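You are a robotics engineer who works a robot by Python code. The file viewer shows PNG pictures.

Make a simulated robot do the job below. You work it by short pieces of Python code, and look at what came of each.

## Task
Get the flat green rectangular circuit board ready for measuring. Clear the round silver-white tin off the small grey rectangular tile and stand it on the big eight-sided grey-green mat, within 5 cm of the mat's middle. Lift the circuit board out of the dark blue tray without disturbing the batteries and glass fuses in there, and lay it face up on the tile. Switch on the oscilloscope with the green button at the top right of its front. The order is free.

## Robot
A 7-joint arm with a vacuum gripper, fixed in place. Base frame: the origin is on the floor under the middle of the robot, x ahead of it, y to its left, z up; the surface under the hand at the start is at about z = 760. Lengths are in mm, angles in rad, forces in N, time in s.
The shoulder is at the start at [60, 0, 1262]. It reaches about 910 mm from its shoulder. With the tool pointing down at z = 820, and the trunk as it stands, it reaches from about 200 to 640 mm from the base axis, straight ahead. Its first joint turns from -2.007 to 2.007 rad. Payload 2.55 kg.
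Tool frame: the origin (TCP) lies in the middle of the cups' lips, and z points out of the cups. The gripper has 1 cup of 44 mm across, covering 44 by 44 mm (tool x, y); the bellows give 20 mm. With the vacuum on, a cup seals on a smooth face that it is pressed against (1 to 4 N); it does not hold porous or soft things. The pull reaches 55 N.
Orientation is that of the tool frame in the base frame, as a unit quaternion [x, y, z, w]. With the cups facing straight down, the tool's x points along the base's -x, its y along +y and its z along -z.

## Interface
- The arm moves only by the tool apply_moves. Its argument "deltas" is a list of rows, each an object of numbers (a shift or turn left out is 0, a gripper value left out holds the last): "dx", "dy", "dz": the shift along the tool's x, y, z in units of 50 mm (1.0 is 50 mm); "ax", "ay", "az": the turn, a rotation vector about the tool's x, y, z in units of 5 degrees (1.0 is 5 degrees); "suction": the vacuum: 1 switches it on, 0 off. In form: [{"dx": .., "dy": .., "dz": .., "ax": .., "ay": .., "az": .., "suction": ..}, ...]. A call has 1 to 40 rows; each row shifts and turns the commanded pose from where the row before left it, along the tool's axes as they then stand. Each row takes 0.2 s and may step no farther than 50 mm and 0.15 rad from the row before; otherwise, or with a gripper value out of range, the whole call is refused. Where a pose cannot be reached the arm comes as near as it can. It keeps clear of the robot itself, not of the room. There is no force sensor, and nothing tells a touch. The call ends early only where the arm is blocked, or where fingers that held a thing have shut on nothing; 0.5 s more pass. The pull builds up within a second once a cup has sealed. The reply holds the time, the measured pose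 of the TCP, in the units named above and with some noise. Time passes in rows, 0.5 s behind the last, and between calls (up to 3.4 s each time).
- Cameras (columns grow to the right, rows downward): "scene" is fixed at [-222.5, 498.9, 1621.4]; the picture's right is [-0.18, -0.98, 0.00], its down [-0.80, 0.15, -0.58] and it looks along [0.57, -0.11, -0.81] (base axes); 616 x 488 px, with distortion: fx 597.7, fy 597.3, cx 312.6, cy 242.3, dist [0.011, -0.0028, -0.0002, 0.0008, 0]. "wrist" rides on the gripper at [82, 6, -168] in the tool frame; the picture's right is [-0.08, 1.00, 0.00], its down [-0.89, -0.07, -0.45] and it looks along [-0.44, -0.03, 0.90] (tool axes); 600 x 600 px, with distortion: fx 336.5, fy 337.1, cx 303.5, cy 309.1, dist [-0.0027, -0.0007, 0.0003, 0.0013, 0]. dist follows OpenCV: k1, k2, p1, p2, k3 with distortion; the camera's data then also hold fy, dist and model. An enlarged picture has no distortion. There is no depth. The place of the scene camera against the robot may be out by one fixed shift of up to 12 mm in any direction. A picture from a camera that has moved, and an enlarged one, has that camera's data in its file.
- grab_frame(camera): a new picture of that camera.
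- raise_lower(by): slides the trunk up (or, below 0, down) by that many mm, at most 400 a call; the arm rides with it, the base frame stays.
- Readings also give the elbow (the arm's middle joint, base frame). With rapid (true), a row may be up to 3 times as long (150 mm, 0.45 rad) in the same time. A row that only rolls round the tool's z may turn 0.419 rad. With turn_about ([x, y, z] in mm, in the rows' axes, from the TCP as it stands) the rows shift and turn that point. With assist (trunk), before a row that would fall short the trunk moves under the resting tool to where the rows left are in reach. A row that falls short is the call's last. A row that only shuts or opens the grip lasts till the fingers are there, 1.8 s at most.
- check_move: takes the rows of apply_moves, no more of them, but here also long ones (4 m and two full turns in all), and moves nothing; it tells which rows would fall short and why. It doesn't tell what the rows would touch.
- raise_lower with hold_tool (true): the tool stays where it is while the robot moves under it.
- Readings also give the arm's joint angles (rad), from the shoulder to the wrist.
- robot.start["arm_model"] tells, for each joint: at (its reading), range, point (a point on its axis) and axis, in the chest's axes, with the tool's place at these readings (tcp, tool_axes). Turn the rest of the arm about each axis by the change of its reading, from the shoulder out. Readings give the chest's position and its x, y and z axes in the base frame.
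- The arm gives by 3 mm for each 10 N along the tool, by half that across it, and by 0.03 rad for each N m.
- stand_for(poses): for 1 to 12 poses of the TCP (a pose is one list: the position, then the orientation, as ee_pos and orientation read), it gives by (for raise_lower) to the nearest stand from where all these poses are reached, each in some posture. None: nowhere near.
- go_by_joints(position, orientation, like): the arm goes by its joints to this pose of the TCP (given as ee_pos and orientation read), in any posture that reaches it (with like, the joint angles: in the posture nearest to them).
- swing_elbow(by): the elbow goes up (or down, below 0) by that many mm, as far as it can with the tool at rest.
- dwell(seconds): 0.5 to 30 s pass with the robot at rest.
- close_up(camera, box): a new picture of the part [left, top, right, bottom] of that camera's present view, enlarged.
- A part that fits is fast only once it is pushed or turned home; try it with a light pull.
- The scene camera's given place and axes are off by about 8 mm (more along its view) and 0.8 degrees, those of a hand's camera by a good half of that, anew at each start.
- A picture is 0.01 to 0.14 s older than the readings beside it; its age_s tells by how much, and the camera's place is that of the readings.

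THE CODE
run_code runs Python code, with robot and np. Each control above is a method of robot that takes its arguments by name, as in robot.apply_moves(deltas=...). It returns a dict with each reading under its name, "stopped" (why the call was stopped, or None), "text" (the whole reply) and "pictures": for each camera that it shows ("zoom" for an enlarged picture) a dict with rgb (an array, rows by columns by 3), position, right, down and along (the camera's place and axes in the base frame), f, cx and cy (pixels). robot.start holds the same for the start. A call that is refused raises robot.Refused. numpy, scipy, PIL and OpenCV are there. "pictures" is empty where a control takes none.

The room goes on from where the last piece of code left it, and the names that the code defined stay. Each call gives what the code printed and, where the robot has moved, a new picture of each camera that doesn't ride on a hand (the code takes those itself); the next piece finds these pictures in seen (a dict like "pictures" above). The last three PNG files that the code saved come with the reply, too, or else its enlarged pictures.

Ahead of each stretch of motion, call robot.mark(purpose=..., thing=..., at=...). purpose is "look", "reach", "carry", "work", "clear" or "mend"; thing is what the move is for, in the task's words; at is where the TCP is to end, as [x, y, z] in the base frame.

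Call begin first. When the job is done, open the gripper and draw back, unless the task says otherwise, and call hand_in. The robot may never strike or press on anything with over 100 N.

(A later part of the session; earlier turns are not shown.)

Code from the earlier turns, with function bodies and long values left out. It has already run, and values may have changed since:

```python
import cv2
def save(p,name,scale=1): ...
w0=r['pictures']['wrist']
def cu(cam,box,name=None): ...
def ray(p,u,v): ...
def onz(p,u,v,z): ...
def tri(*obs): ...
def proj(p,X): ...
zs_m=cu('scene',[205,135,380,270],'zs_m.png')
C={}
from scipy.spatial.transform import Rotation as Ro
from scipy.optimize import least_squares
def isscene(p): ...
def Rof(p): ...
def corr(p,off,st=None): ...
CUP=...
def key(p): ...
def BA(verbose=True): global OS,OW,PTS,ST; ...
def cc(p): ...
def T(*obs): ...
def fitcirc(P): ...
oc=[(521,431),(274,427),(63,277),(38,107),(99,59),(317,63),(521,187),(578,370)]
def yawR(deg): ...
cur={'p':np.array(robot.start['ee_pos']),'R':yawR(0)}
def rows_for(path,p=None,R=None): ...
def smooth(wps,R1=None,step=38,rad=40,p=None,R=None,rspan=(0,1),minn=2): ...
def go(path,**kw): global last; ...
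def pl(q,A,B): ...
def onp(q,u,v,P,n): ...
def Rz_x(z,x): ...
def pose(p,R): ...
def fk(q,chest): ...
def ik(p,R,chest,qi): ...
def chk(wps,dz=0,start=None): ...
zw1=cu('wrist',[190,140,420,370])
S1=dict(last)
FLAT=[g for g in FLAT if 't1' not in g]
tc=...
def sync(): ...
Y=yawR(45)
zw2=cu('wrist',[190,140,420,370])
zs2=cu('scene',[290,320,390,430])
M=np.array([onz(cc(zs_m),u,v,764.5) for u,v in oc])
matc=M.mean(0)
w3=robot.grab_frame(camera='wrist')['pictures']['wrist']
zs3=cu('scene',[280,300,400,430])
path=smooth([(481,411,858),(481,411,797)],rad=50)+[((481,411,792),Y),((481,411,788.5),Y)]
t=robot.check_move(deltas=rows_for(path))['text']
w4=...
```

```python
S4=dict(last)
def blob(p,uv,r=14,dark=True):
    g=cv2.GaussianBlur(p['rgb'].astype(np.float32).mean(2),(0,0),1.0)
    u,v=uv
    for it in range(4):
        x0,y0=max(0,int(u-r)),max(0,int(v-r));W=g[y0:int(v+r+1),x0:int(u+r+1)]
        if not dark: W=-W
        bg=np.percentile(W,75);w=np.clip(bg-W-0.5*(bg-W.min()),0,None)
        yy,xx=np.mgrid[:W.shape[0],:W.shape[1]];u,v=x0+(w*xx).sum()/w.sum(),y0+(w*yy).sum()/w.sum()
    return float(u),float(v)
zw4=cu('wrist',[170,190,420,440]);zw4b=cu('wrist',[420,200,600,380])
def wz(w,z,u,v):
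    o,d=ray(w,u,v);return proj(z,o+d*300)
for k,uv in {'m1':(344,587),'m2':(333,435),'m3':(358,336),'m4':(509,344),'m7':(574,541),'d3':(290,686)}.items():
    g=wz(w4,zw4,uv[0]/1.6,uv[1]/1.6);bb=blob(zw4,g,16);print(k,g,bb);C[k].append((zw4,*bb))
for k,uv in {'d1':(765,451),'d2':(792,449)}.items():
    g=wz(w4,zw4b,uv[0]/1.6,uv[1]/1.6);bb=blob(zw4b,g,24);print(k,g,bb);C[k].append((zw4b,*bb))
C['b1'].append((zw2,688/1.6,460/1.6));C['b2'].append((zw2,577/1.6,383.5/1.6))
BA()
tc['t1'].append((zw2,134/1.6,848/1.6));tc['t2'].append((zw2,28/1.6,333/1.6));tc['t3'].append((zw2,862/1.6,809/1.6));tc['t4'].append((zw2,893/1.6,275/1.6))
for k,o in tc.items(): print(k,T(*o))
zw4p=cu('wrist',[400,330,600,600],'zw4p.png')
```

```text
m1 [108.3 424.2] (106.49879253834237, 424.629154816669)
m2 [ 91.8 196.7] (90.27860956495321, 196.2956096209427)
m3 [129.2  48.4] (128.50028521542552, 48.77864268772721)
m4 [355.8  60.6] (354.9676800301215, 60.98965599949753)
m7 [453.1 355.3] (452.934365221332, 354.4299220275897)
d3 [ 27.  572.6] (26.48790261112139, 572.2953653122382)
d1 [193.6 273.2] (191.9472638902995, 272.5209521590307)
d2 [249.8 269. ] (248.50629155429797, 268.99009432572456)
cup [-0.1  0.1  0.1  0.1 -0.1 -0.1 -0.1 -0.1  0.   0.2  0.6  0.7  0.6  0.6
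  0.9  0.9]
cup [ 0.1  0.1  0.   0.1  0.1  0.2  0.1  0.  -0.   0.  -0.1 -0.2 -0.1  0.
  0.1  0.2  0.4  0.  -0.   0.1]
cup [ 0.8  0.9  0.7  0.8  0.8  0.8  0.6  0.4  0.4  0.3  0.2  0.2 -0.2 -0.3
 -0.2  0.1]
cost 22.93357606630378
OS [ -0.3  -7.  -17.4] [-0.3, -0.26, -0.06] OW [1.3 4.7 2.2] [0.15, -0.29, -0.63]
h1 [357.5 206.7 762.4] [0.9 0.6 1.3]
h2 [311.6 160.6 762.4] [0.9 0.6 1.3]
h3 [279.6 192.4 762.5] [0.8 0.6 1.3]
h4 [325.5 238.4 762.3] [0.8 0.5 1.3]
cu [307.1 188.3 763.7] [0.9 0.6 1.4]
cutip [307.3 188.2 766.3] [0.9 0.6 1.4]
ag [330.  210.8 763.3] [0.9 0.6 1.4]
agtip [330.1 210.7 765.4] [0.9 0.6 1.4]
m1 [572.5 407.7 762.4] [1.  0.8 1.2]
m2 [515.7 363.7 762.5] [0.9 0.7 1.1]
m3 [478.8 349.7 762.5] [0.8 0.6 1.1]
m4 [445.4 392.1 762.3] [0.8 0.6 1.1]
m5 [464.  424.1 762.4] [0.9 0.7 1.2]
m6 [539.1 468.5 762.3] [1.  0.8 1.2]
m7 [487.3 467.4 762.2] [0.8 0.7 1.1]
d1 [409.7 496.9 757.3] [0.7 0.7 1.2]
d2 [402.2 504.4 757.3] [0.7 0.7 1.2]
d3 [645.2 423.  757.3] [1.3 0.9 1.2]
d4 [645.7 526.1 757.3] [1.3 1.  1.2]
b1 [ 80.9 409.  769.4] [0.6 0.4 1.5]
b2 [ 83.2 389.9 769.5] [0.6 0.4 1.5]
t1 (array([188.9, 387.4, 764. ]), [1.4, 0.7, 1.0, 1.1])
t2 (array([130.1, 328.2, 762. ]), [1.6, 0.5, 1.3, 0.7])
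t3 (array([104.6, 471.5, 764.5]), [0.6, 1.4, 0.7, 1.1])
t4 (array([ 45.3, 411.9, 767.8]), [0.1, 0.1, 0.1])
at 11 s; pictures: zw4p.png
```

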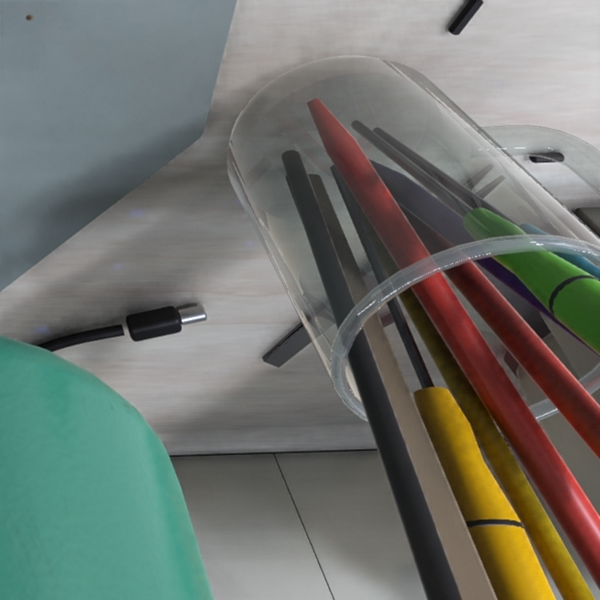

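```python
import inspect
SP,SR=1.5,0.003
def BA(verbose=True):
    global OS,OW,PTS,ST
    names=[k for k in C if not k.startswith('_') and len(C[k])>1]
    sts=sorted({key(p) for k in names for p,_,_ in C[k] if not isscene(p)})
    X0=np.array([tri(*C[k])[0] for k in names]);n=len(sts)
    def unpack(x): return x[:6],x[6:12],dict(zip(sts,x[12:12+6*n].reshape(n,6))),dict(zip(names,x[12+6*n:].reshape(-1,3)))
    def res(x,rep=False):
        os_,ow,st,P=unpack(x);cache={}
        def cp(p):
            if id(p) not in cache: cache[id(p)]=corr(p,os_) if isscene(p) else corr(p,ow,st.get(key(p)))
            return cache[id(p)]
        r=[os_[:3]/[8,8,12],os_[3:]/0.012,ow[:3]/[3.5,3.5,5],ow[3:]/0.007]
        for s in st.values(): r+=[s[:3]/SP,s[3:]/SR]
        for k in names:
            for p,u,v in C[k]:
                e=(proj(cp(p),P[k])-[u,v]);r.append(e/SIG.get(k,0.7))
                if rep and np.abs(e).max()>1.5*SIG.get(k,1): print('  res',k,isscene(p),e)
        for g in FLAT:
            z=np.array([P[k][2] for k in g if k in P]);r.append((z-z.mean())/0.3)
        for p,uv,t,R in CUP:
            q=cp(p);e=[]
            kk=min(sts,key=lambda k:np.linalg.norm(np.array(k)-(t+R@[82,6,-168])));t=t+st[kk][:3]
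            for u,v in uv:
                o,d=ray(q,u,v);nz=R[:,2];X=o+d*((t-o)@nz)/(d@nz);e.append(np.linalg.norm(X-t)-22)
            if rep: print('cup',np.round(e,1))
            r.append(np.array(e)/(0.6 if isscene(p) else 0.4))
        return np.concatenate(r)
    x0=np.concatenate([np.zeros(12+6*n),X0.ravel()])
    sc=np.concatenate([np.tile([1,1,1,.002,.002,.002],2+n),np.ones(X0.size)])
    s=least_squares(res,x0,x_scale=sc);s=least_squares(res,s.x,x_scale=sc,loss='soft_l1',f_scale=2,max_nfev=15)
    OS,OW,ST,PTS=unpack(s.x)
    cov=np.linalg.inv(s.jac.T@s.jac);sd=np.sqrt(np.diag(cov))
    if verbose:
        res(s.x,True);print('cost',s.cost);print('OS',OS[:3],np.degrees(OS[3:]).round(2).tolist(),'OW',OW[:3],np.degrees(OW[3:]).round(2).tolist())
        for k,v in ST.items(): print('st',np.array(k),v[:3],np.degrees(v[3:]).round(2).tolist())
        for k,e in zip(names,sd[12+6*n:].reshape(-1,3)): print(k,PTS[k],e)
SIG={}
for k,o in tc.items(): C[k]=o;SIG[k]=2.5
FLAT=[g for g in FLAT if 'b1' not in g]+[['b1','b2','t1','t2','t3','t4']]
BA()
print('cam over tile',cc(zw2)['position'][2]-PTS['b1'][2],'cam over mat',cc(zw4)['position'][2]-PTS['m4'][2])
```

```text
res t2 False [ 0.3 -4. ]
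cup [ 0.   0.3  0.2  0.2  0.1  0.1  0.  -0.1 -0.1  0.   0.3  0.3  0.1  0.1
  0.3  0.4]
cup [ 0.2  0.3  0.1  0.2  0.3  0.3  0.2  0.2  0.1  0.1  0.  -0.2 -0.1  0.1
  0.1  0.3  0.4  0.1  0.   0.2]
cup [ 0.4  0.5  0.4  0.4  0.4  0.4  0.2  0.1  0.1  0.1  0.1  0.1 -0.2 -0.3
 -0.2  0.1]
cost 34.85293637744955
OS [-0.5 -3.8 -8.4] [-0.12, -0.22, 0.22] OW [1.1 4.9 2. ] [0.05, -0.32, -0.39]
st [ 53.4 347.1 960.5] [ 1.7 -0.3  0.8] [-0.06, -0.07, -0.02]
st [  55.6  343.  1014.2] [ 1.7  0.7 -0.6] [-0.03, -0.29, -0.14]
st [ 186.9  285.4 1251.1] [-0.5 -0.1 -3.1] [0.09, 0.37, 0.06]
st [418.9 358.8 958.1] [-4.5 -0.3  2.2] [0.0, -0.02, 0.02]
h1 [353.6 209.4 767.4] [1.6 1.2 1.7]
h2 [308.2 164.3 767.3] [1.6 1.2 1.7]
h3 [276.9 195.7 767.4] [1.4 1.1 1.7]
h4 [322.3 240.9 767.4] [1.5 1.  1.7]
cu [304.  191.5 768.3] [1.5 1.1 1.7]
cutip [304.1 191.4 770.8] [1.5 1.1 1.7]
ag [326.6 213.5 768.1] [1.5 1.1 1.7]
agtip [326.7 213.5 770.2] [1.5 1.1 1.7]
m1 [567.1 406.6 767.4] [2.4 1.6 1.7]
m2 [510.6 363.4 767.6] [2.1 1.4 1.7]
m3 [474.1 349.7 767.5] [2.  1.3 1.7]
m4 [441.5 391.6 767.3] [1.9 1.2 1.7]
m5 [460.1 423.1 767.2] [2.  1.3 1.7]
m6 [534.6 466.7 767.2] [2.4 1.6 1.7]
m7 [483.3 465.8 767.1] [2.1 1.4 1.7]
d1 [406.7 495.4 762.6] [1.8 1.3 1.7]
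d2 [399.3 502.7 762.6] [1.8 1.3 1.7]
d3 [638.8 421.4 762.7] [2.8 1.8 1.7]
d4 [640.2 523.2 762.7] [2.9 2.  1.7]
b1 [ 83.4 409.8 769. ] [1.1 1.1 1.6]
b2 [ 85.7 390.7 769.1] [1.1 1.1 1.6]
t1 [188.6 387.7 768.9] [1.3 1.  1.6]
t2 [130.  329.7 768.9] [1.2 1.  1.6]
t3 [106.1 470.9 768.9] [1.3 1.2 1.6]
t4 [ 47.7 412.6 768.9] [1.2 1.3 1.6]
cam over tile 192.70802619817664 cam over mat 193.4581038224792
at 11 s; pictures: none, as the robot has not moved
```

```python
go([((481,411,787),Y),((481,411,787),Y,0)])
robot.mark(purpose='clear',thing='round silver-white tin',at=[475,404,840])
full=smooth([(481,411,850),(315,202.5,850),(315,202.5,815)],rad=45)
print(robot.check_move(deltas=rows_for(full))['text'])
robot.mark(purpose='reach',thing='flat green rectangular circuit board',at=[315,202.5,766])
go(full)
S5=dict(last)
w5=robot.grab_frame(camera='wrist')['pictures']['wrist'];save(w5,'w5.png',1.3)
zw5=cu('wrist',[220,180,390,350]);save(zw5,'zw5.png',1.6)
zs5=cu('scene',[385,200,475,290]);save(zs5,'zs5.png',1.6)
```

```text
time: 11.6
ee_pos: [484.3, 416.2, 784.5]
orientation: [-0.385, 0.923, -0.001, 0.0]
joint angles: [-0.773, 1.58, 0.093, 0.499, 0.0, 0.967, -0.016]
elbow: [281.5, 216.1, 1208.2]
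joints allow a turn about the tool's z of: [2.967, -2.967]
trunk travel left (down, up): [-814.0, 176.0]
chest position: [0.5, 4.0, 1261.9]
chest axes: [[1.0, 0.0, -0.0008], [0.0, 1.0, -0.0026], [0.0008, 0.0026, 1.0]]
aim [481. 411. 787.] err [ 3.3  5.2 -2.5] [ 0.1  0.  -0.3] None
every row is in reach
time: 15.1
ee_pos: [314.6, 204.9, 813.1]
orientation: [-0.385, 0.923, -0.001, 0.0]
joint angles: [-0.674, 0.628, 0.672, 1.723, -0.009, 0.117, -0.108]
elbow: [259.6, 156.8, 1394.9]
joints allow a turn about the tool's z of: [3.142, -2.793]
trunk travel left (down, up): [-814.0, 176.0]
chest position: [0.7, 2.7, 1262.0]
chest axes: [[1.0, 0.0, -0.0006], [0.0, 1.0, -0.0021], [0.0006, 0.0021, 1.0]]
aim [315.  202.5 815. ] err [-0.4  2.4 -1.9] [ 0.1  0.  -0.3] None
at 15 s; pictures: scene, w5.png, zw5.png, zs5.png
```

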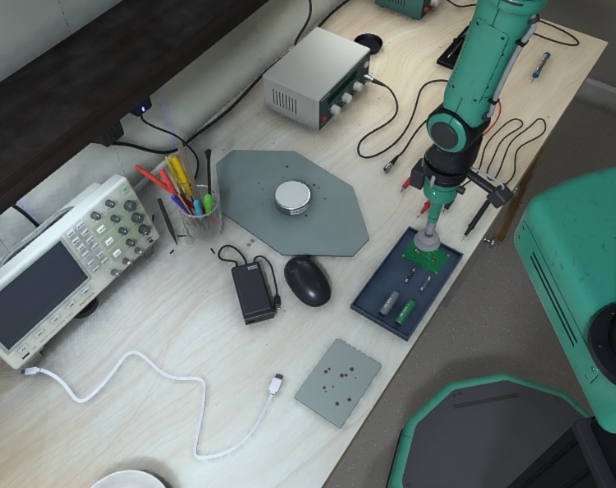

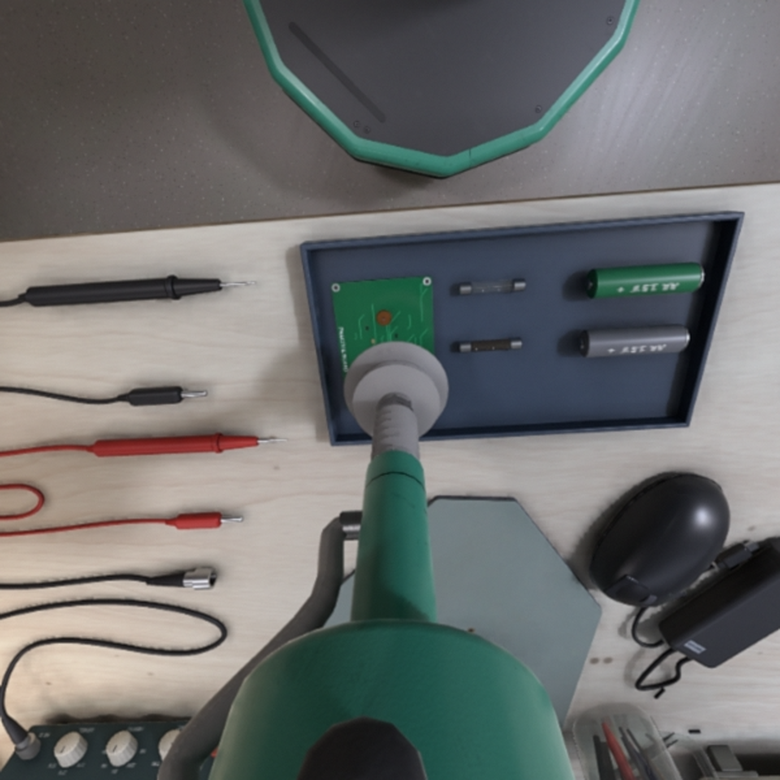

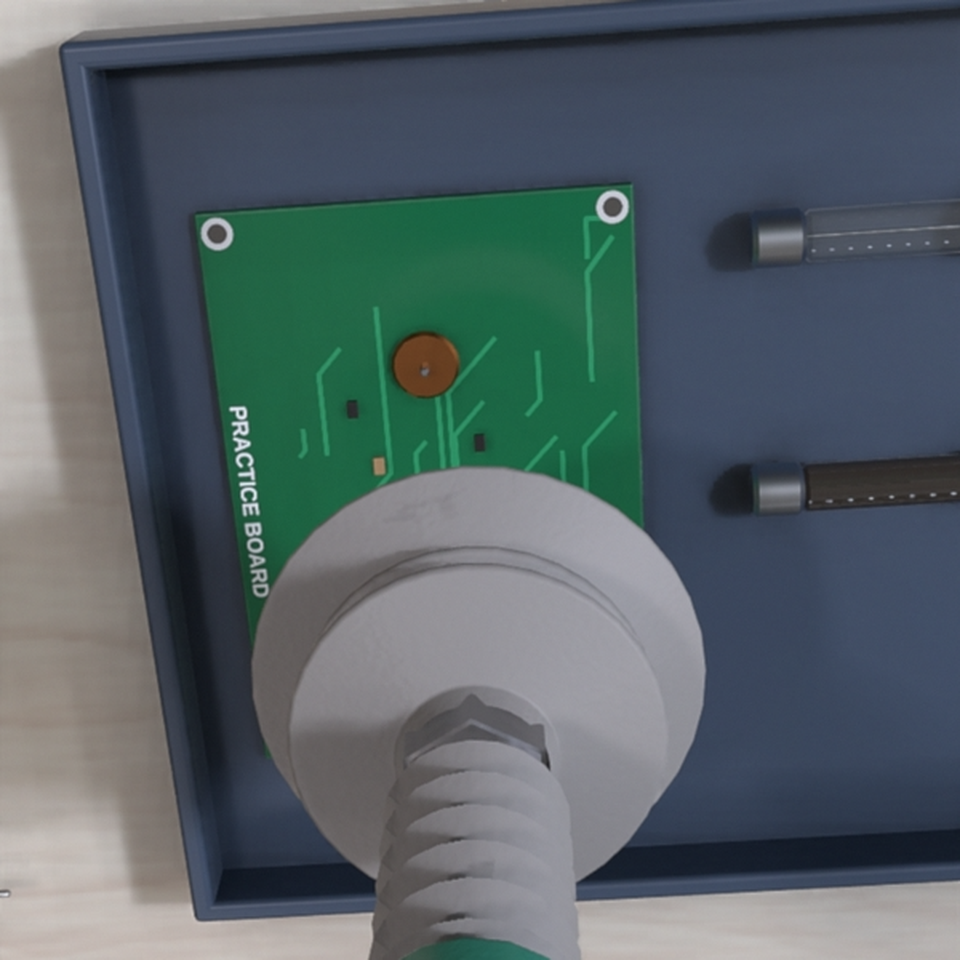

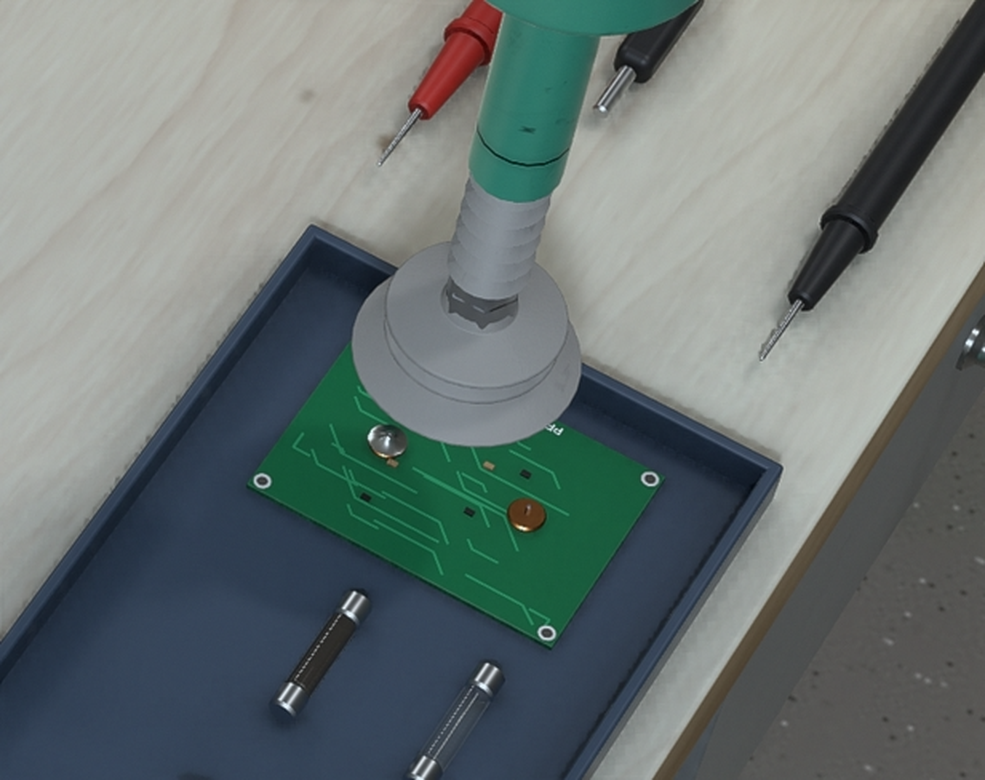

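```python
for k,uv in {'h2':(216.5,234),'h3':(612,206.5),'cu':(426,366),'cutip':(424,372)}.items(): C[k].append((zw5,uv[0]/1.6,uv[1]/1.6))
SIG.update(cu=1.5,cutip=1.5,ag=1.5,agtip=1.5)
zw5b=cu('wrist',[420,440,600,600],'zw5b.png')
for k,uv in {'d1':(595,660),'d2':(607,660)}.items():
    g=wz(w5,zw5b,uv[0]/1.3,uv[1]/1.3);bb=blob(zw5b,g,14);print(k,g,bb);C[k].append((zw5b,*bb))
CUP.append((zs5,np.array([(352,335),(360,305),(380,283),(358,368),(380,403),(420,432),(470,445),(520,440),(555,420),(576,390),(580,360),(572,328)])/1.6,np.array(S5['ee_pos']),Ro.from_quat(S5['orientation']).as_matrix()))
# commanded TCP of each station (in my present command frame)
CMD={key(w0):np.array([270.4,280.4-3.6,1083+1.8]),key(zw1):np.array([120,395.4,846.8]),key(zw2):np.array([117,399.5,np.nan]),key(zw4):np.array([481,411,788.5]),key(zw5):np.array([315,202.5,815])}
RC=np.array([[-0.08,1,0],[-0.89,-0.07,-0.45],[-0.44,-0.03,0.90]]).T
RC=Ro.from_matrix(np.array([Ro.from_quat(s['orientation']).as_matrix().T@Rof(p) for s,p in ((robot.start,w0),(S1,zw1),(S4,zw4),(S5,zw5))])).mean().as_matrix()
def tcp_of(p): return np.array(p['position'])-Rof(p)@RC.T@[82,6,-168]
for p in (w0,zw1,zw2,zw4,zw5): print(tcp_of(p),tcp_of(p)-CMD[key(p)])
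def BA(verbose=True,only=None):
    global OS,OW,PTS,ST,OFF
    names=[k for k in C if not k.startswith('_') and len(C[k])>1]
    pics={key(p):p for k in names for p,_,_ in C[k] if not isscene(p)};sts=sorted(pics);TC={k:tcp_of(p) for k,p in pics.items()}
    X0=np.array([tri(*C[k])[0] for k in names]);n=len(sts)
    def unpack(x): return x[:6],x[6:12],dict(zip(sts,x[12:12+6*n].reshape(n,6))),dict(zip(names,x[12+6*n:].reshape(-1,3)))
    def res(x,rep=False):
        global OFF
        os_,ow,st,P=unpack(x);cache={}
        def cp(p):
            if id(p) not in cache: cache[id(p)]=corr(p,os_) if isscene(p) else corr(p,ow,st.get(key(p)))
            return cache[id(p)]
        r=[os_[:3]/[8,8,12],os_[3:]/0.012,ow[:3]/[3.5,3.5,5],ow[3:]/0.007]
        for s in st.values(): r+=[s[:3]/1.8,s[3:]/0.002]
        D=np.array([TC[k]+st[k][:3]-CMD[k] for k in sts]);OFF=np.nanmean(D,0);r.append(np.nan_to_num(D-OFF).ravel()/0.8)
        for k in names:
            for p,u,v in C[k]:
                e=(proj(cp(p),P[k])-[u,v]);r.append(e/SIG.get(k,0.7))
                if rep and np.abs(e).max()>1.5*SIG.get(k,1): print('  res',k,isscene(p),e)
        for g in FLAT:
            z=np.array([P[k][2] for k in g if k in P]);r.append((z-z.mean())/0.3)
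        for p,uv,t,R in CUP:
            q=cp(p);e=[]
            kk=min(sts,key=lambda k:np.linalg.norm(TC[k]-t));t=TC[kk]+st[kk][:3]
            for u,v in uv:
                o,d=ray(q,u,v);nz=R[:,2];X=o+d*((t-o)@nz)/(d@nz);e.append(np.linalg.norm(X-t)-22)
            if rep: print('cup',np.round(e,1))
            r.append(np.array(e)/(0.6 if isscene(p) else 0.4))
        return np.concatenate(r)
    x0=np.concatenate([np.zeros(12+6*n),X0.ravel()])
    sc=np.concatenate([np.tile([1,1,1,.002,.002,.002],2+n),np.ones(X0.size)])
    s=least_squares(res,x0,x_scale=sc);s=least_squares(res,s.x,x_scale=sc,loss='soft_l1',f_scale=2,max_nfev=15)
    OS,OW,ST,PTS=unpack(s.x)
    cov=np.linalg.inv(s.jac.T@s.jac);sd=np.sqrt(np.diag(cov));res(s.x,verbose)
    if verbose:
        print('cost',s.cost,'OFF',OFF);print('OS',OS[:3],np.degrees(OS[3:]).round(2).tolist(),'OW',OW[:3],np.degrees(OW[3:]).round(2).tolist())
        for k,v in ST.items(): print('st',TC[k]+v[:3],TC[k]+v[:3]-CMD[k],np.degrees(v[3:]).round(2).tolist())
        for k,e in zip(names,sd[12+6*n:].reshape(-1,3)):
            if only is None or k in only: print(k,PTS[k],e)
BA()
print('board',np.mean([PTS[k] for k in ('h1','h2','h3','h4')],0),'pads',(PTS['cu']+PTS['ag'])/2,'tile',np.mean([PTS[k] for k in tc],0))
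```

```text
d1 [125.2 257.9] (122.92837484251173, 259.48076248930846)
d2 [155.9 257.9] (157.74176618763488, 258.3090217997919)
[ 269.   279.1 1083.1] [-1.4  2.3 -1.7]
[117.6 396.7 846.1] [-2.4  1.3 -0.7]
[115.7 401.1 792.6] [-1.3  1.6  nan]
[481.  412.6 790.1] [0.  1.6 1.6]
[313.1 205.5 812. ] [-1.9  3.  -3. ]
cup [0.3 0.5 0.4 0.4 0.3 0.3 0.2 0.1 0.1 0.1 0.4 0.4 0.3 0.3 0.6 0.6]
cup [ 0.2  0.2  0.1  0.2  0.3  0.3  0.2  0.1  0.1  0.1  0.  -0.2 -0.1  0.1
  0.1  0.2  0.4  0.1  0.   0.2]
cup [ 0.5  0.7  0.7  0.4  0.3  0.2  0.  -0.1 -0.1  0.   0.1  0.3  0.1  0.1
  0.3  0.7]
cup [ 0.4  0.7  0.6 -0.  -0.1  0.1  0.2  0.4  0.4  0.2 -0.  -0. ]
cost 30.378736985009116 OFF [-1.4  1.9 -1. ]
OS [ -3.6  -5.4 -18.3] [-0.26, -0.02, 0.24] OW [0.8 3.8 1.4] [0.14, -0.37, -0.3]
st [116.  401.1 792.4] [-1.   1.6  nan] [-0.01, -0.04, -0.01]
st [118.6 396.5 846. ] [-1.4  1.1 -0.8] [-0.02, -0.0, -0.04]
st [ 268.7  279.6 1082.4] [-1.7  2.8 -2.4] [-0.01, 0.12, -0.03]
st [313.5 205.4 813. ] [-1.5  2.9 -2. ] [0.07, -0.06, 0.02]
st [479.5 412.2 789.8] [-1.5  1.2  1.3] [-0.02, -0.04, 0.02]
h1 [354.4 206.  763.4] [1.  0.9 1.1]
h2 [308.3 160.3 763.3] [1.  0.9 1.1]
h3 [276.7 192.2 763.4] [1.  0.9 1.1]
h4 [322.8 238.  763.4] [1.  0.9 1.1]
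cu [304.1 188.  764.6] [1.  0.9 1.2]
cutip [304.2 187.9 767.1] [1.  0.9 1.2]
ag [327.1 210.2 764.1] [1.1 0.9 1.5]
agtip [327.2 210.2 766.2] [1.1 0.9 1.5]
m1 [571.  405.4 762.6] [1.3 1.1 1.2]
m2 [513.8 361.7 762.9] [1.2 1.  1.2]
m3 [476.9 348.  762.8] [1.1 1.  1.2]
m4 [443.9 390.4 762.8] [1.1 1.  1.2]
m5 [462.8 422.3 762.7] [1.2 1.  1.2]
m6 [538.2 466.3 762.6] [1.3 1.1 1.2]
m7 [486.3 465.4 762.6] [1.2 1.1 1.2]
d1 [408.9 495.7 757.4] [1.1 1.  1.2]
d2 [401.5 503.2 757.4] [1.1 1.  1.2]
d3 [644.  420.3 757.3] [1.6 1.3 1.3]
d4 [645.4 523.3 757.4] [1.6 1.3 1.3]
b1 [ 81.3 409.7 764.6] [1.  1.  1.2]
b2 [ 83.6 390.2 764.7] [1.  0.9 1.2]
t1 [187.9 387.  764.6] [1.  0.9 1.2]
t2 [128.4 328.2 764.5] [1.  1.  1.2]
t3 [104.4 471.6 764.5] [1.1 1.1 1.2]
t4 [ 45.  412.6 764.6] [1.  1.1 1.2]
board [315.5 199.1 763.4] pads [315.6 199.1 764.3] tile [116.4 399.9 764.6]
at 15 s; pictures: zw5b.png
```

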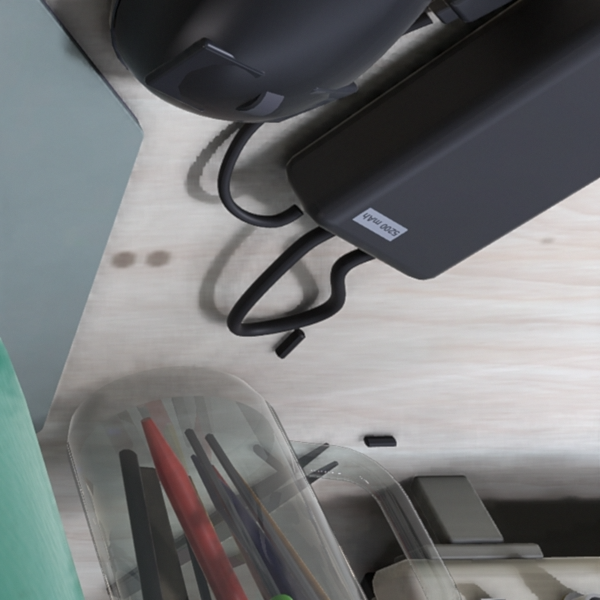

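```python
bx,by=317,196.5
robot.mark(purpose='reach',thing='flat green rectangular circuit board',at=[316,199,764])
go([((316.3,198.5,803),Y),((bx,by,786),Y),((bx,by,774),Y,1),((bx,by,768),Y),((bx,by,763.5),Y)])
zw6=cu('wrist',[220,210,390,380]);save(zw6,'zw6.png',1.6)
zs6=cu('scene',[385,200,475,290]);save(zs6,'zs6.png',1.6)
```

```text
time: 16.5
ee_pos: [316.3, 198.2, 764.9]
orientation: [-0.383, 0.924, -0.001, 0.005]
joint angles: [-0.654, 0.785, 0.698, 1.606, -0.021, 0.044, -0.112]
elbow: [274.0, 165.5, 1353.1]
joints allow a turn about the tool's z of: [5.934, -5.585]
trunk travel left (down, up): [-814.0, 176.0]
chest position: [-1.3, 0.9, 1263.3]
chest axes: [[1.0, -0.0001, 0.0012], [0.0001, 1.0, -0.0005], [-0.0012, 0.0005, 1.0]]
aim [317.  196.5 763.5] err [-0.7  1.7  1.4] [ 0.3 -0.5 -0. ] None
at 17 s; pictures: scene, zw6.png, zs6.png
```

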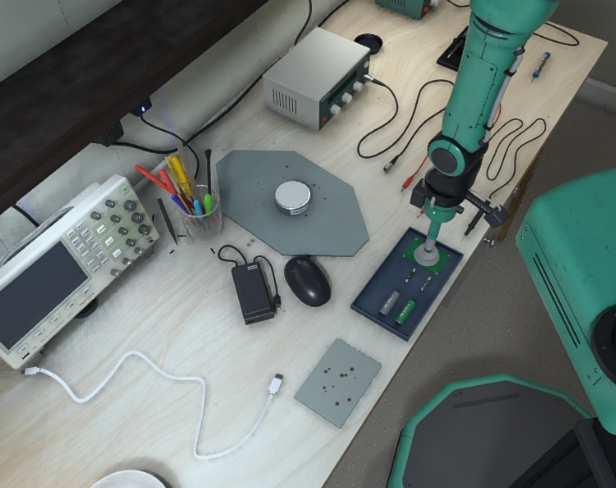

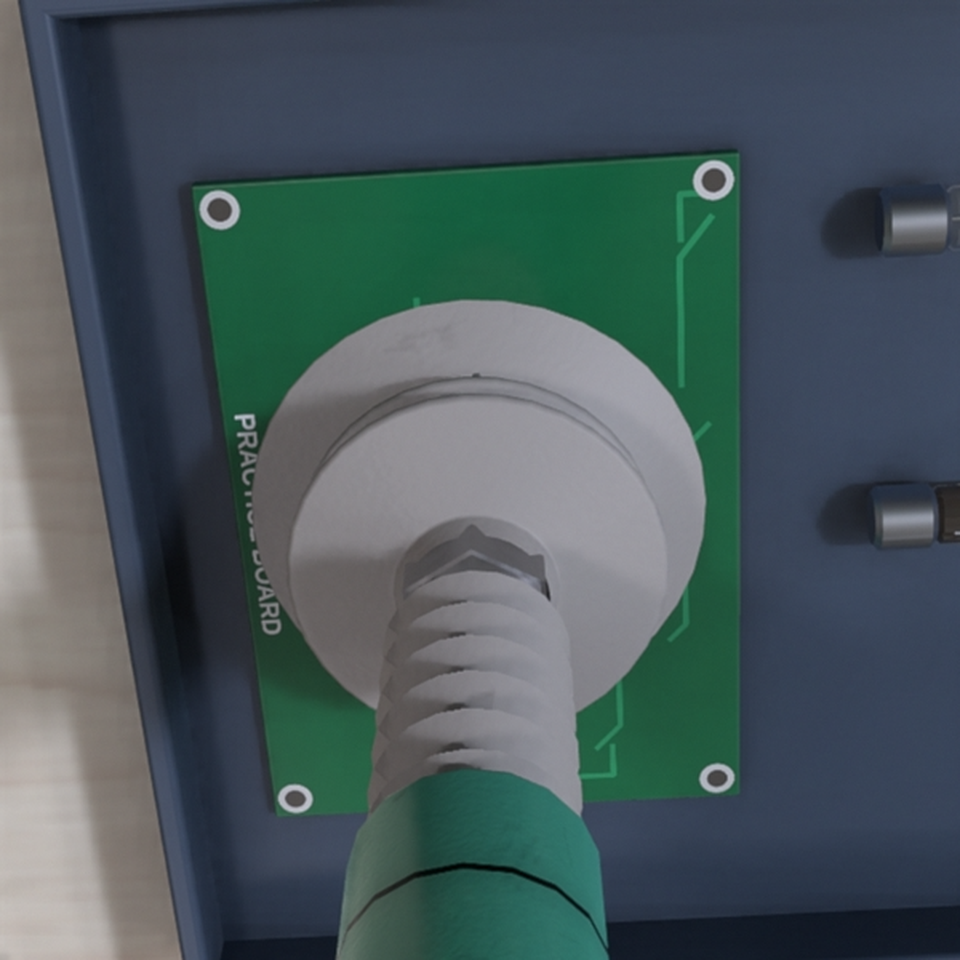

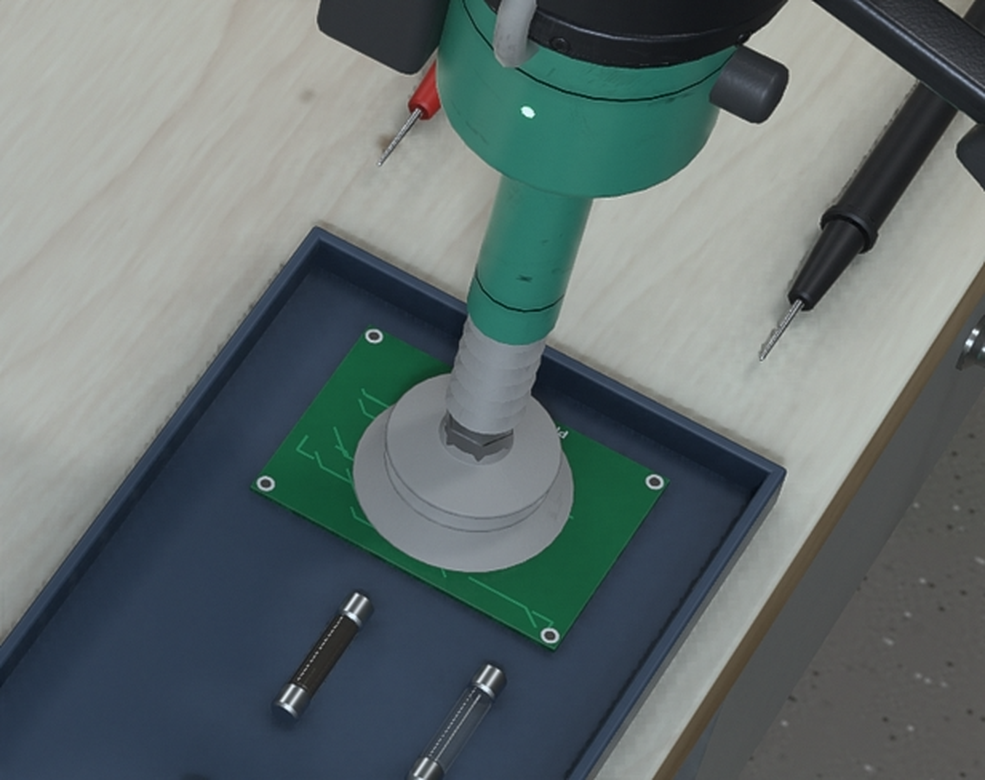

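```python
robot.mark(purpose='carry',thing='flat green rectangular circuit board',at=[116.5,400,766])
go([((bx,by,767),Y),((bx,by,775),Y),((bx,by,790),Y),((bx,by,808),Y),((bx-4,by+4,822),Y)])
zw7=cu('wrist',[220,210,390,380]);save(zw7,'zw7.png',1.3)
zs7=cu('scene',[345,190,485,345]);save(zs7,'zs7.png',1.6)
```

```text
time: 18.0
ee_pos: [312.8, 205.4, 819.6]
orientation: [-0.383, 0.924, -0.001, 0.001]
joint angles: [-0.679, 0.604, 0.674, 1.738, -0.017, 0.124, -0.093]
elbow: [253.5, 156.4, 1403.2]
joints allow a turn about the tool's z of: [3.142, -2.793]
trunk travel left (down, up): [-814.0, 176.0]
chest position: [-0.9, 1.2, 1262.0]
chest axes: [[1.0, 0.0, 0.0009], [0.0, 1.0, -0.0011], [-0.0009, 0.0011, 1.0]]
aim [313.  200.5 822. ] err [-0.2  4.9 -2.4] [ 0.1 -0.1 -0. ] None
at 18 s; pictures: scene, zw7.png, zs7.png
```

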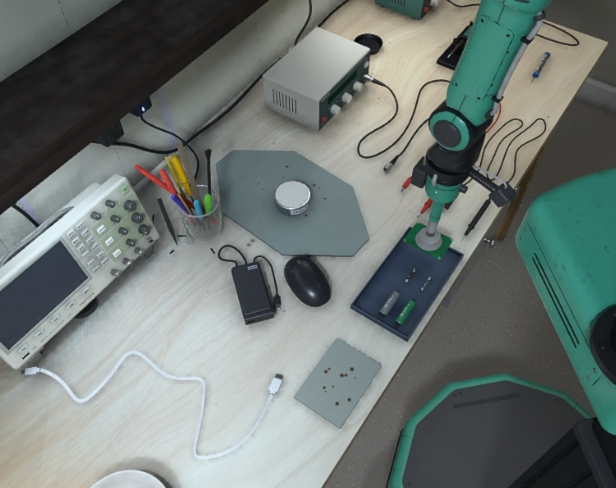

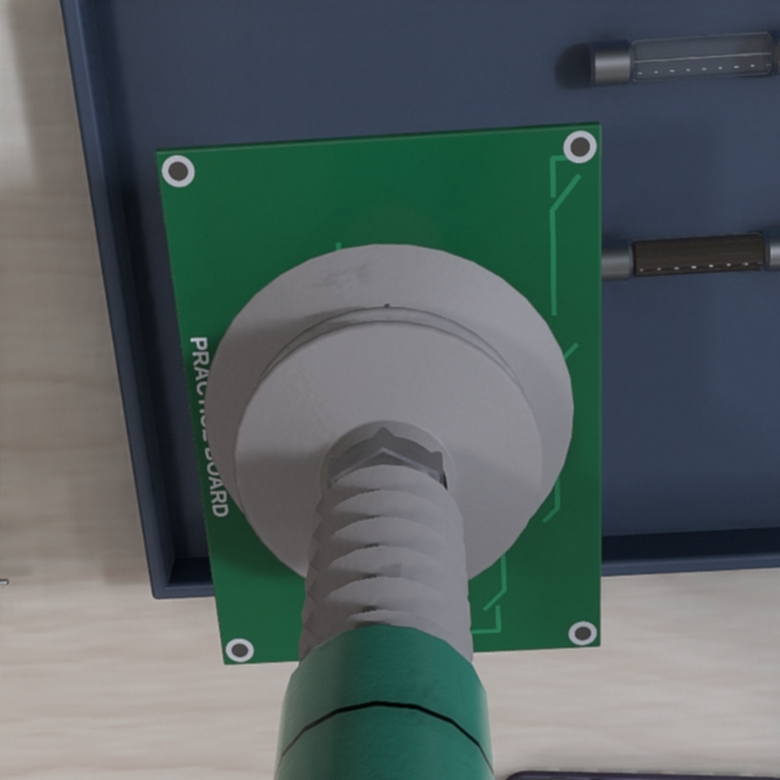

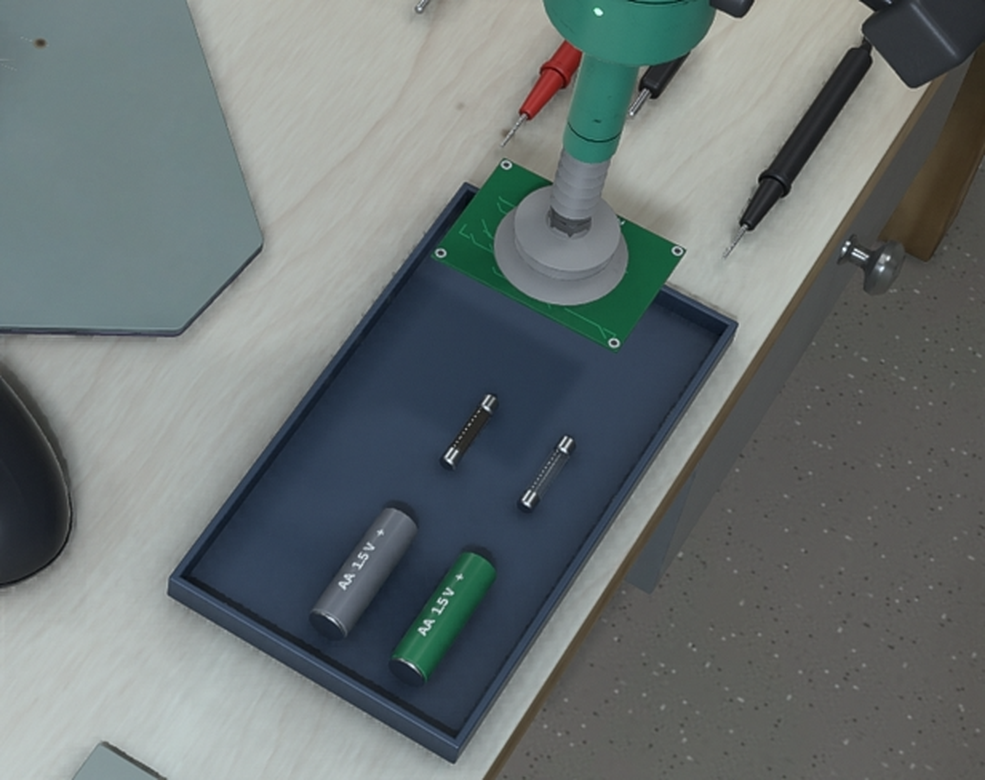

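```python
def toolray(p,u,v):
    Rt=Rof(p)@RC.T;t=tcp_of(p);o,d=ray(corr(p,OW),u,v);return Rt.T@(o-t),Rt.T@d
def ontool(p,u,v,z):
    o,d=toolray(p,u,v);return o+d*(z-o[2])/d[2]
H=np.array([ontool(zw7,u/1.3,v/1.3,0) for u,v in ((178,171),(580,147),(583,633),(239.5,650))]);print(H,H.mean(0))
tgt=np.array([117.6,398.5,0])-Y@H.mean(0);print(tgt)
path=smooth([(tgt[0],tgt[1],824),(tgt[0],tgt[1],776)],rad=40)
t=robot.check_move(deltas=rows_for(path))['text'];print(t)
if t.startswith('every'):
    go(path)
    zw8=cu('wrist',[175,165,435,425]);save(zw8,'zw8.png',1.6)
    zs8=cu('scene',[290,320,390,430]);save(zs8,'zs8.png',1.3)
    w8=robot.grab_frame(camera='wrist')['pictures']['wrist'];save(w8,'w8.png',1.3)
```

```text
[[ 32.  -21.5   0. ]
 [ 31.3  23.3   0. ]
 [-32.4  22.3   0. ]
 [-31.8 -22.3   0. ]] [-0.2  0.4  0. ]
[117.8 398.1   0. ]
every row is in reach
time: 21.3
ee_pos: [117.0, 400.6, 774.2]
orientation: [-0.384, 0.923, -0.002, 0.0]
joint angles: [-1.428, 0.892, 0.574, 1.395, -0.005, 0.283, 0.646]
elbow: [102.2, 279.4, 1340.8]
joints allow a turn about the tool's z of: [2.269, -3.665]
trunk travel left (down, up): [-814.0, 176.0]
chest position: [-0.7, 1.1, 1262.0]
chest axes: [[1.0, 0.0, 0.0007], [0.0, 1.0, -0.001], [-0.0007, 0.001, 1.0]]
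aim [117.8 398.1 776. ] err [-0.8  2.5 -1.8] [ 0.2  0.1 -0.2] None
at 21 s; pictures: scene, zw8.png, zs8.png, w8.png
```

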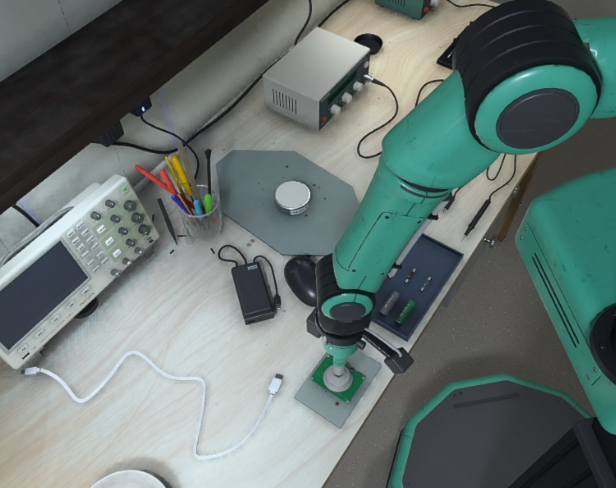

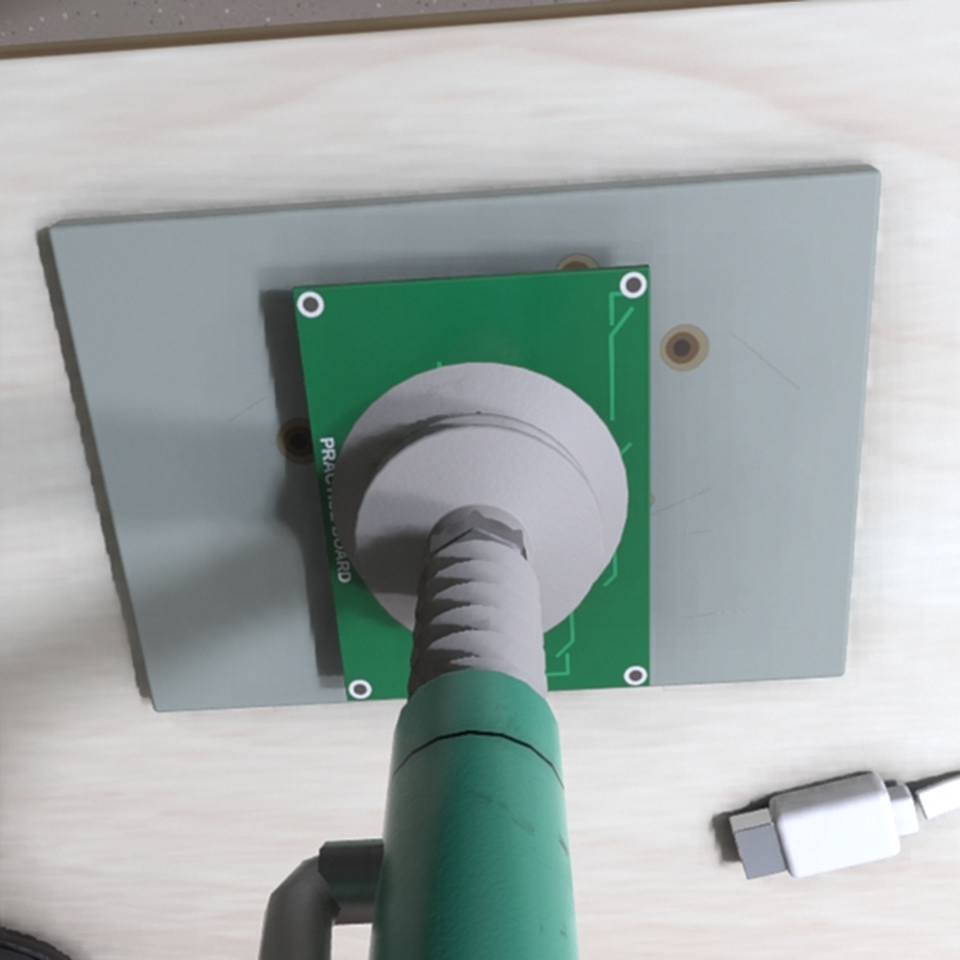

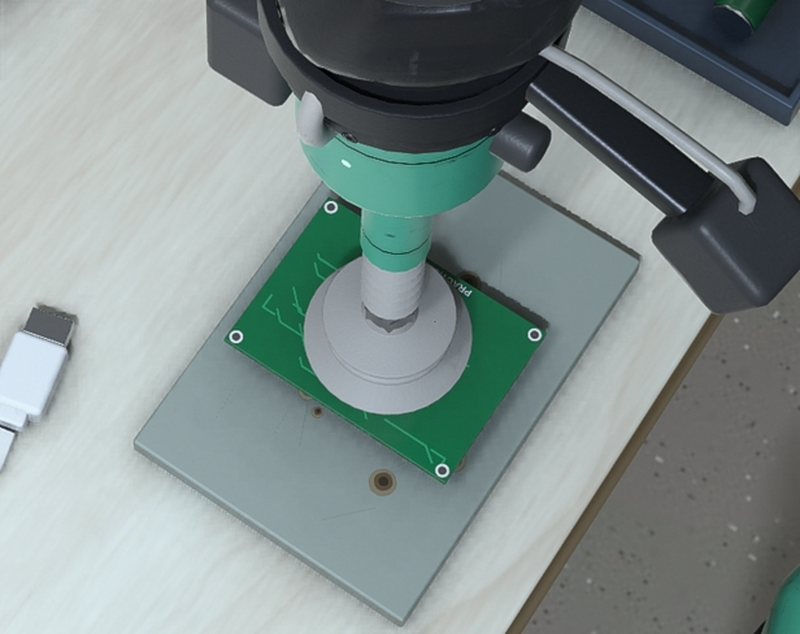

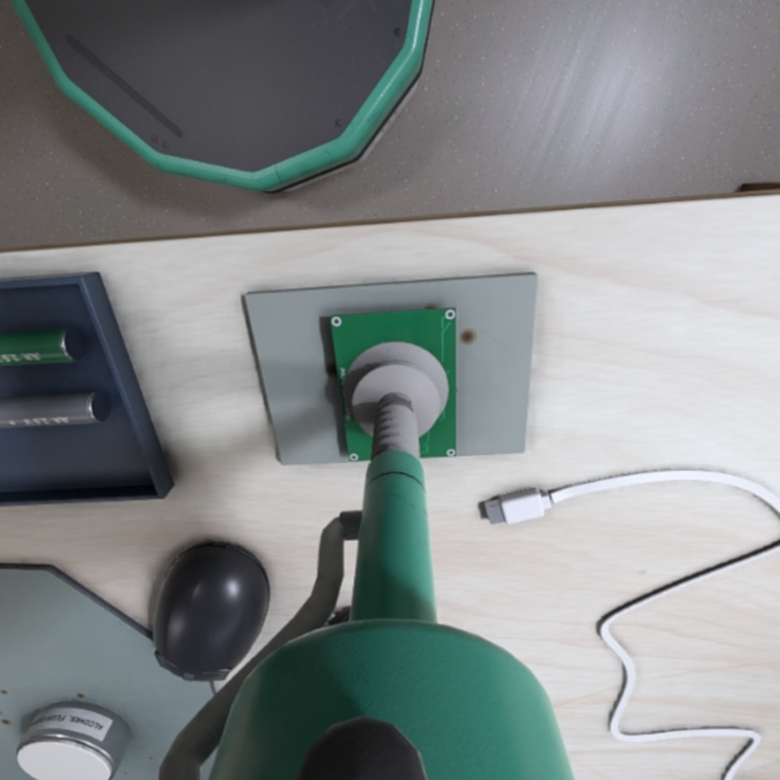

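```python
print([np.linalg.norm(PTS[i]-PTS[j]) for i,j in (('t1','t4'),('t2','t3'),('h1','h3'),('h2','h4'))],np.linalg.norm(H[0]-H[2]),np.linalg.norm(H[1]-H[3]))
for z in (8,10,12):
    Q=np.array([ontool(zw8,u/1.6,v/1.6,z) for u,v in ((156,710),(52,228),(844,674),(880,171))]);print(z,Q.mean(0),np.linalg.norm(Q[0]-Q[3]),np.linalg.norm(Q[1]-Q[2]))
```

```text
[np.float64(145.20296091456555), np.float64(145.3978202573), np.float64(78.94704090478201), np.float64(78.97661935120664)] 77.89966436786962 77.82275513882315
8 [ 1.9 -0.2  8. ] 142.66574266022246 142.6522864084195
10 [ 1.1 -0.2 10. ] 144.2828711813601 144.26926240178014
12 [ 0.2 -0.3 12. ] 145.8999997024977 145.8862383951408
at 21 s; pictures: none, as the robot has not moved
```

```python
go([((117.2,397,771.5),Y),((117,396.6,767.3),Y),((117,396.6,767.3),Y),((117,396.6,767.3),Y,0)])
zw9=cu('wrist',[175,165,435,425]);save(zw9,'zw9.png',1.2)
zsB=cu('scene',[85,168,165,232]);save(zsB,'zsB.png',1.6)
zsP=cu('scene',[100,130,240,260]);save(zsP,'zsP.png',1.6)
```

```text
time: 22.7
ee_pos: [117.6, 399.6, 766.0]
orientation: [-0.382, 0.924, 0.0, 0.0]
joint angles: [-1.426, 0.906, 0.581, 1.388, 0.005, 0.264, 0.635]
elbow: [99.8, 278.7, 1334.5]
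joints allow a turn about the tool's z of: [2.269, -3.665]
trunk travel left (down, up): [-814.0, 176.0]
chest position: [-0.2, 4.1, 1262.4]
chest axes: [[1.0, 0.0, 0.0004], [0.0, 1.0, -0.0028], [-0.0004, 0.0028, 1.0]]
aim [117.  396.6 767.3] err [ 0.6  3.  -1.3] [0.  0.  0.1] None
at 23 s; pictures: scene, zw9.png, zsB.png, zsP.png
```

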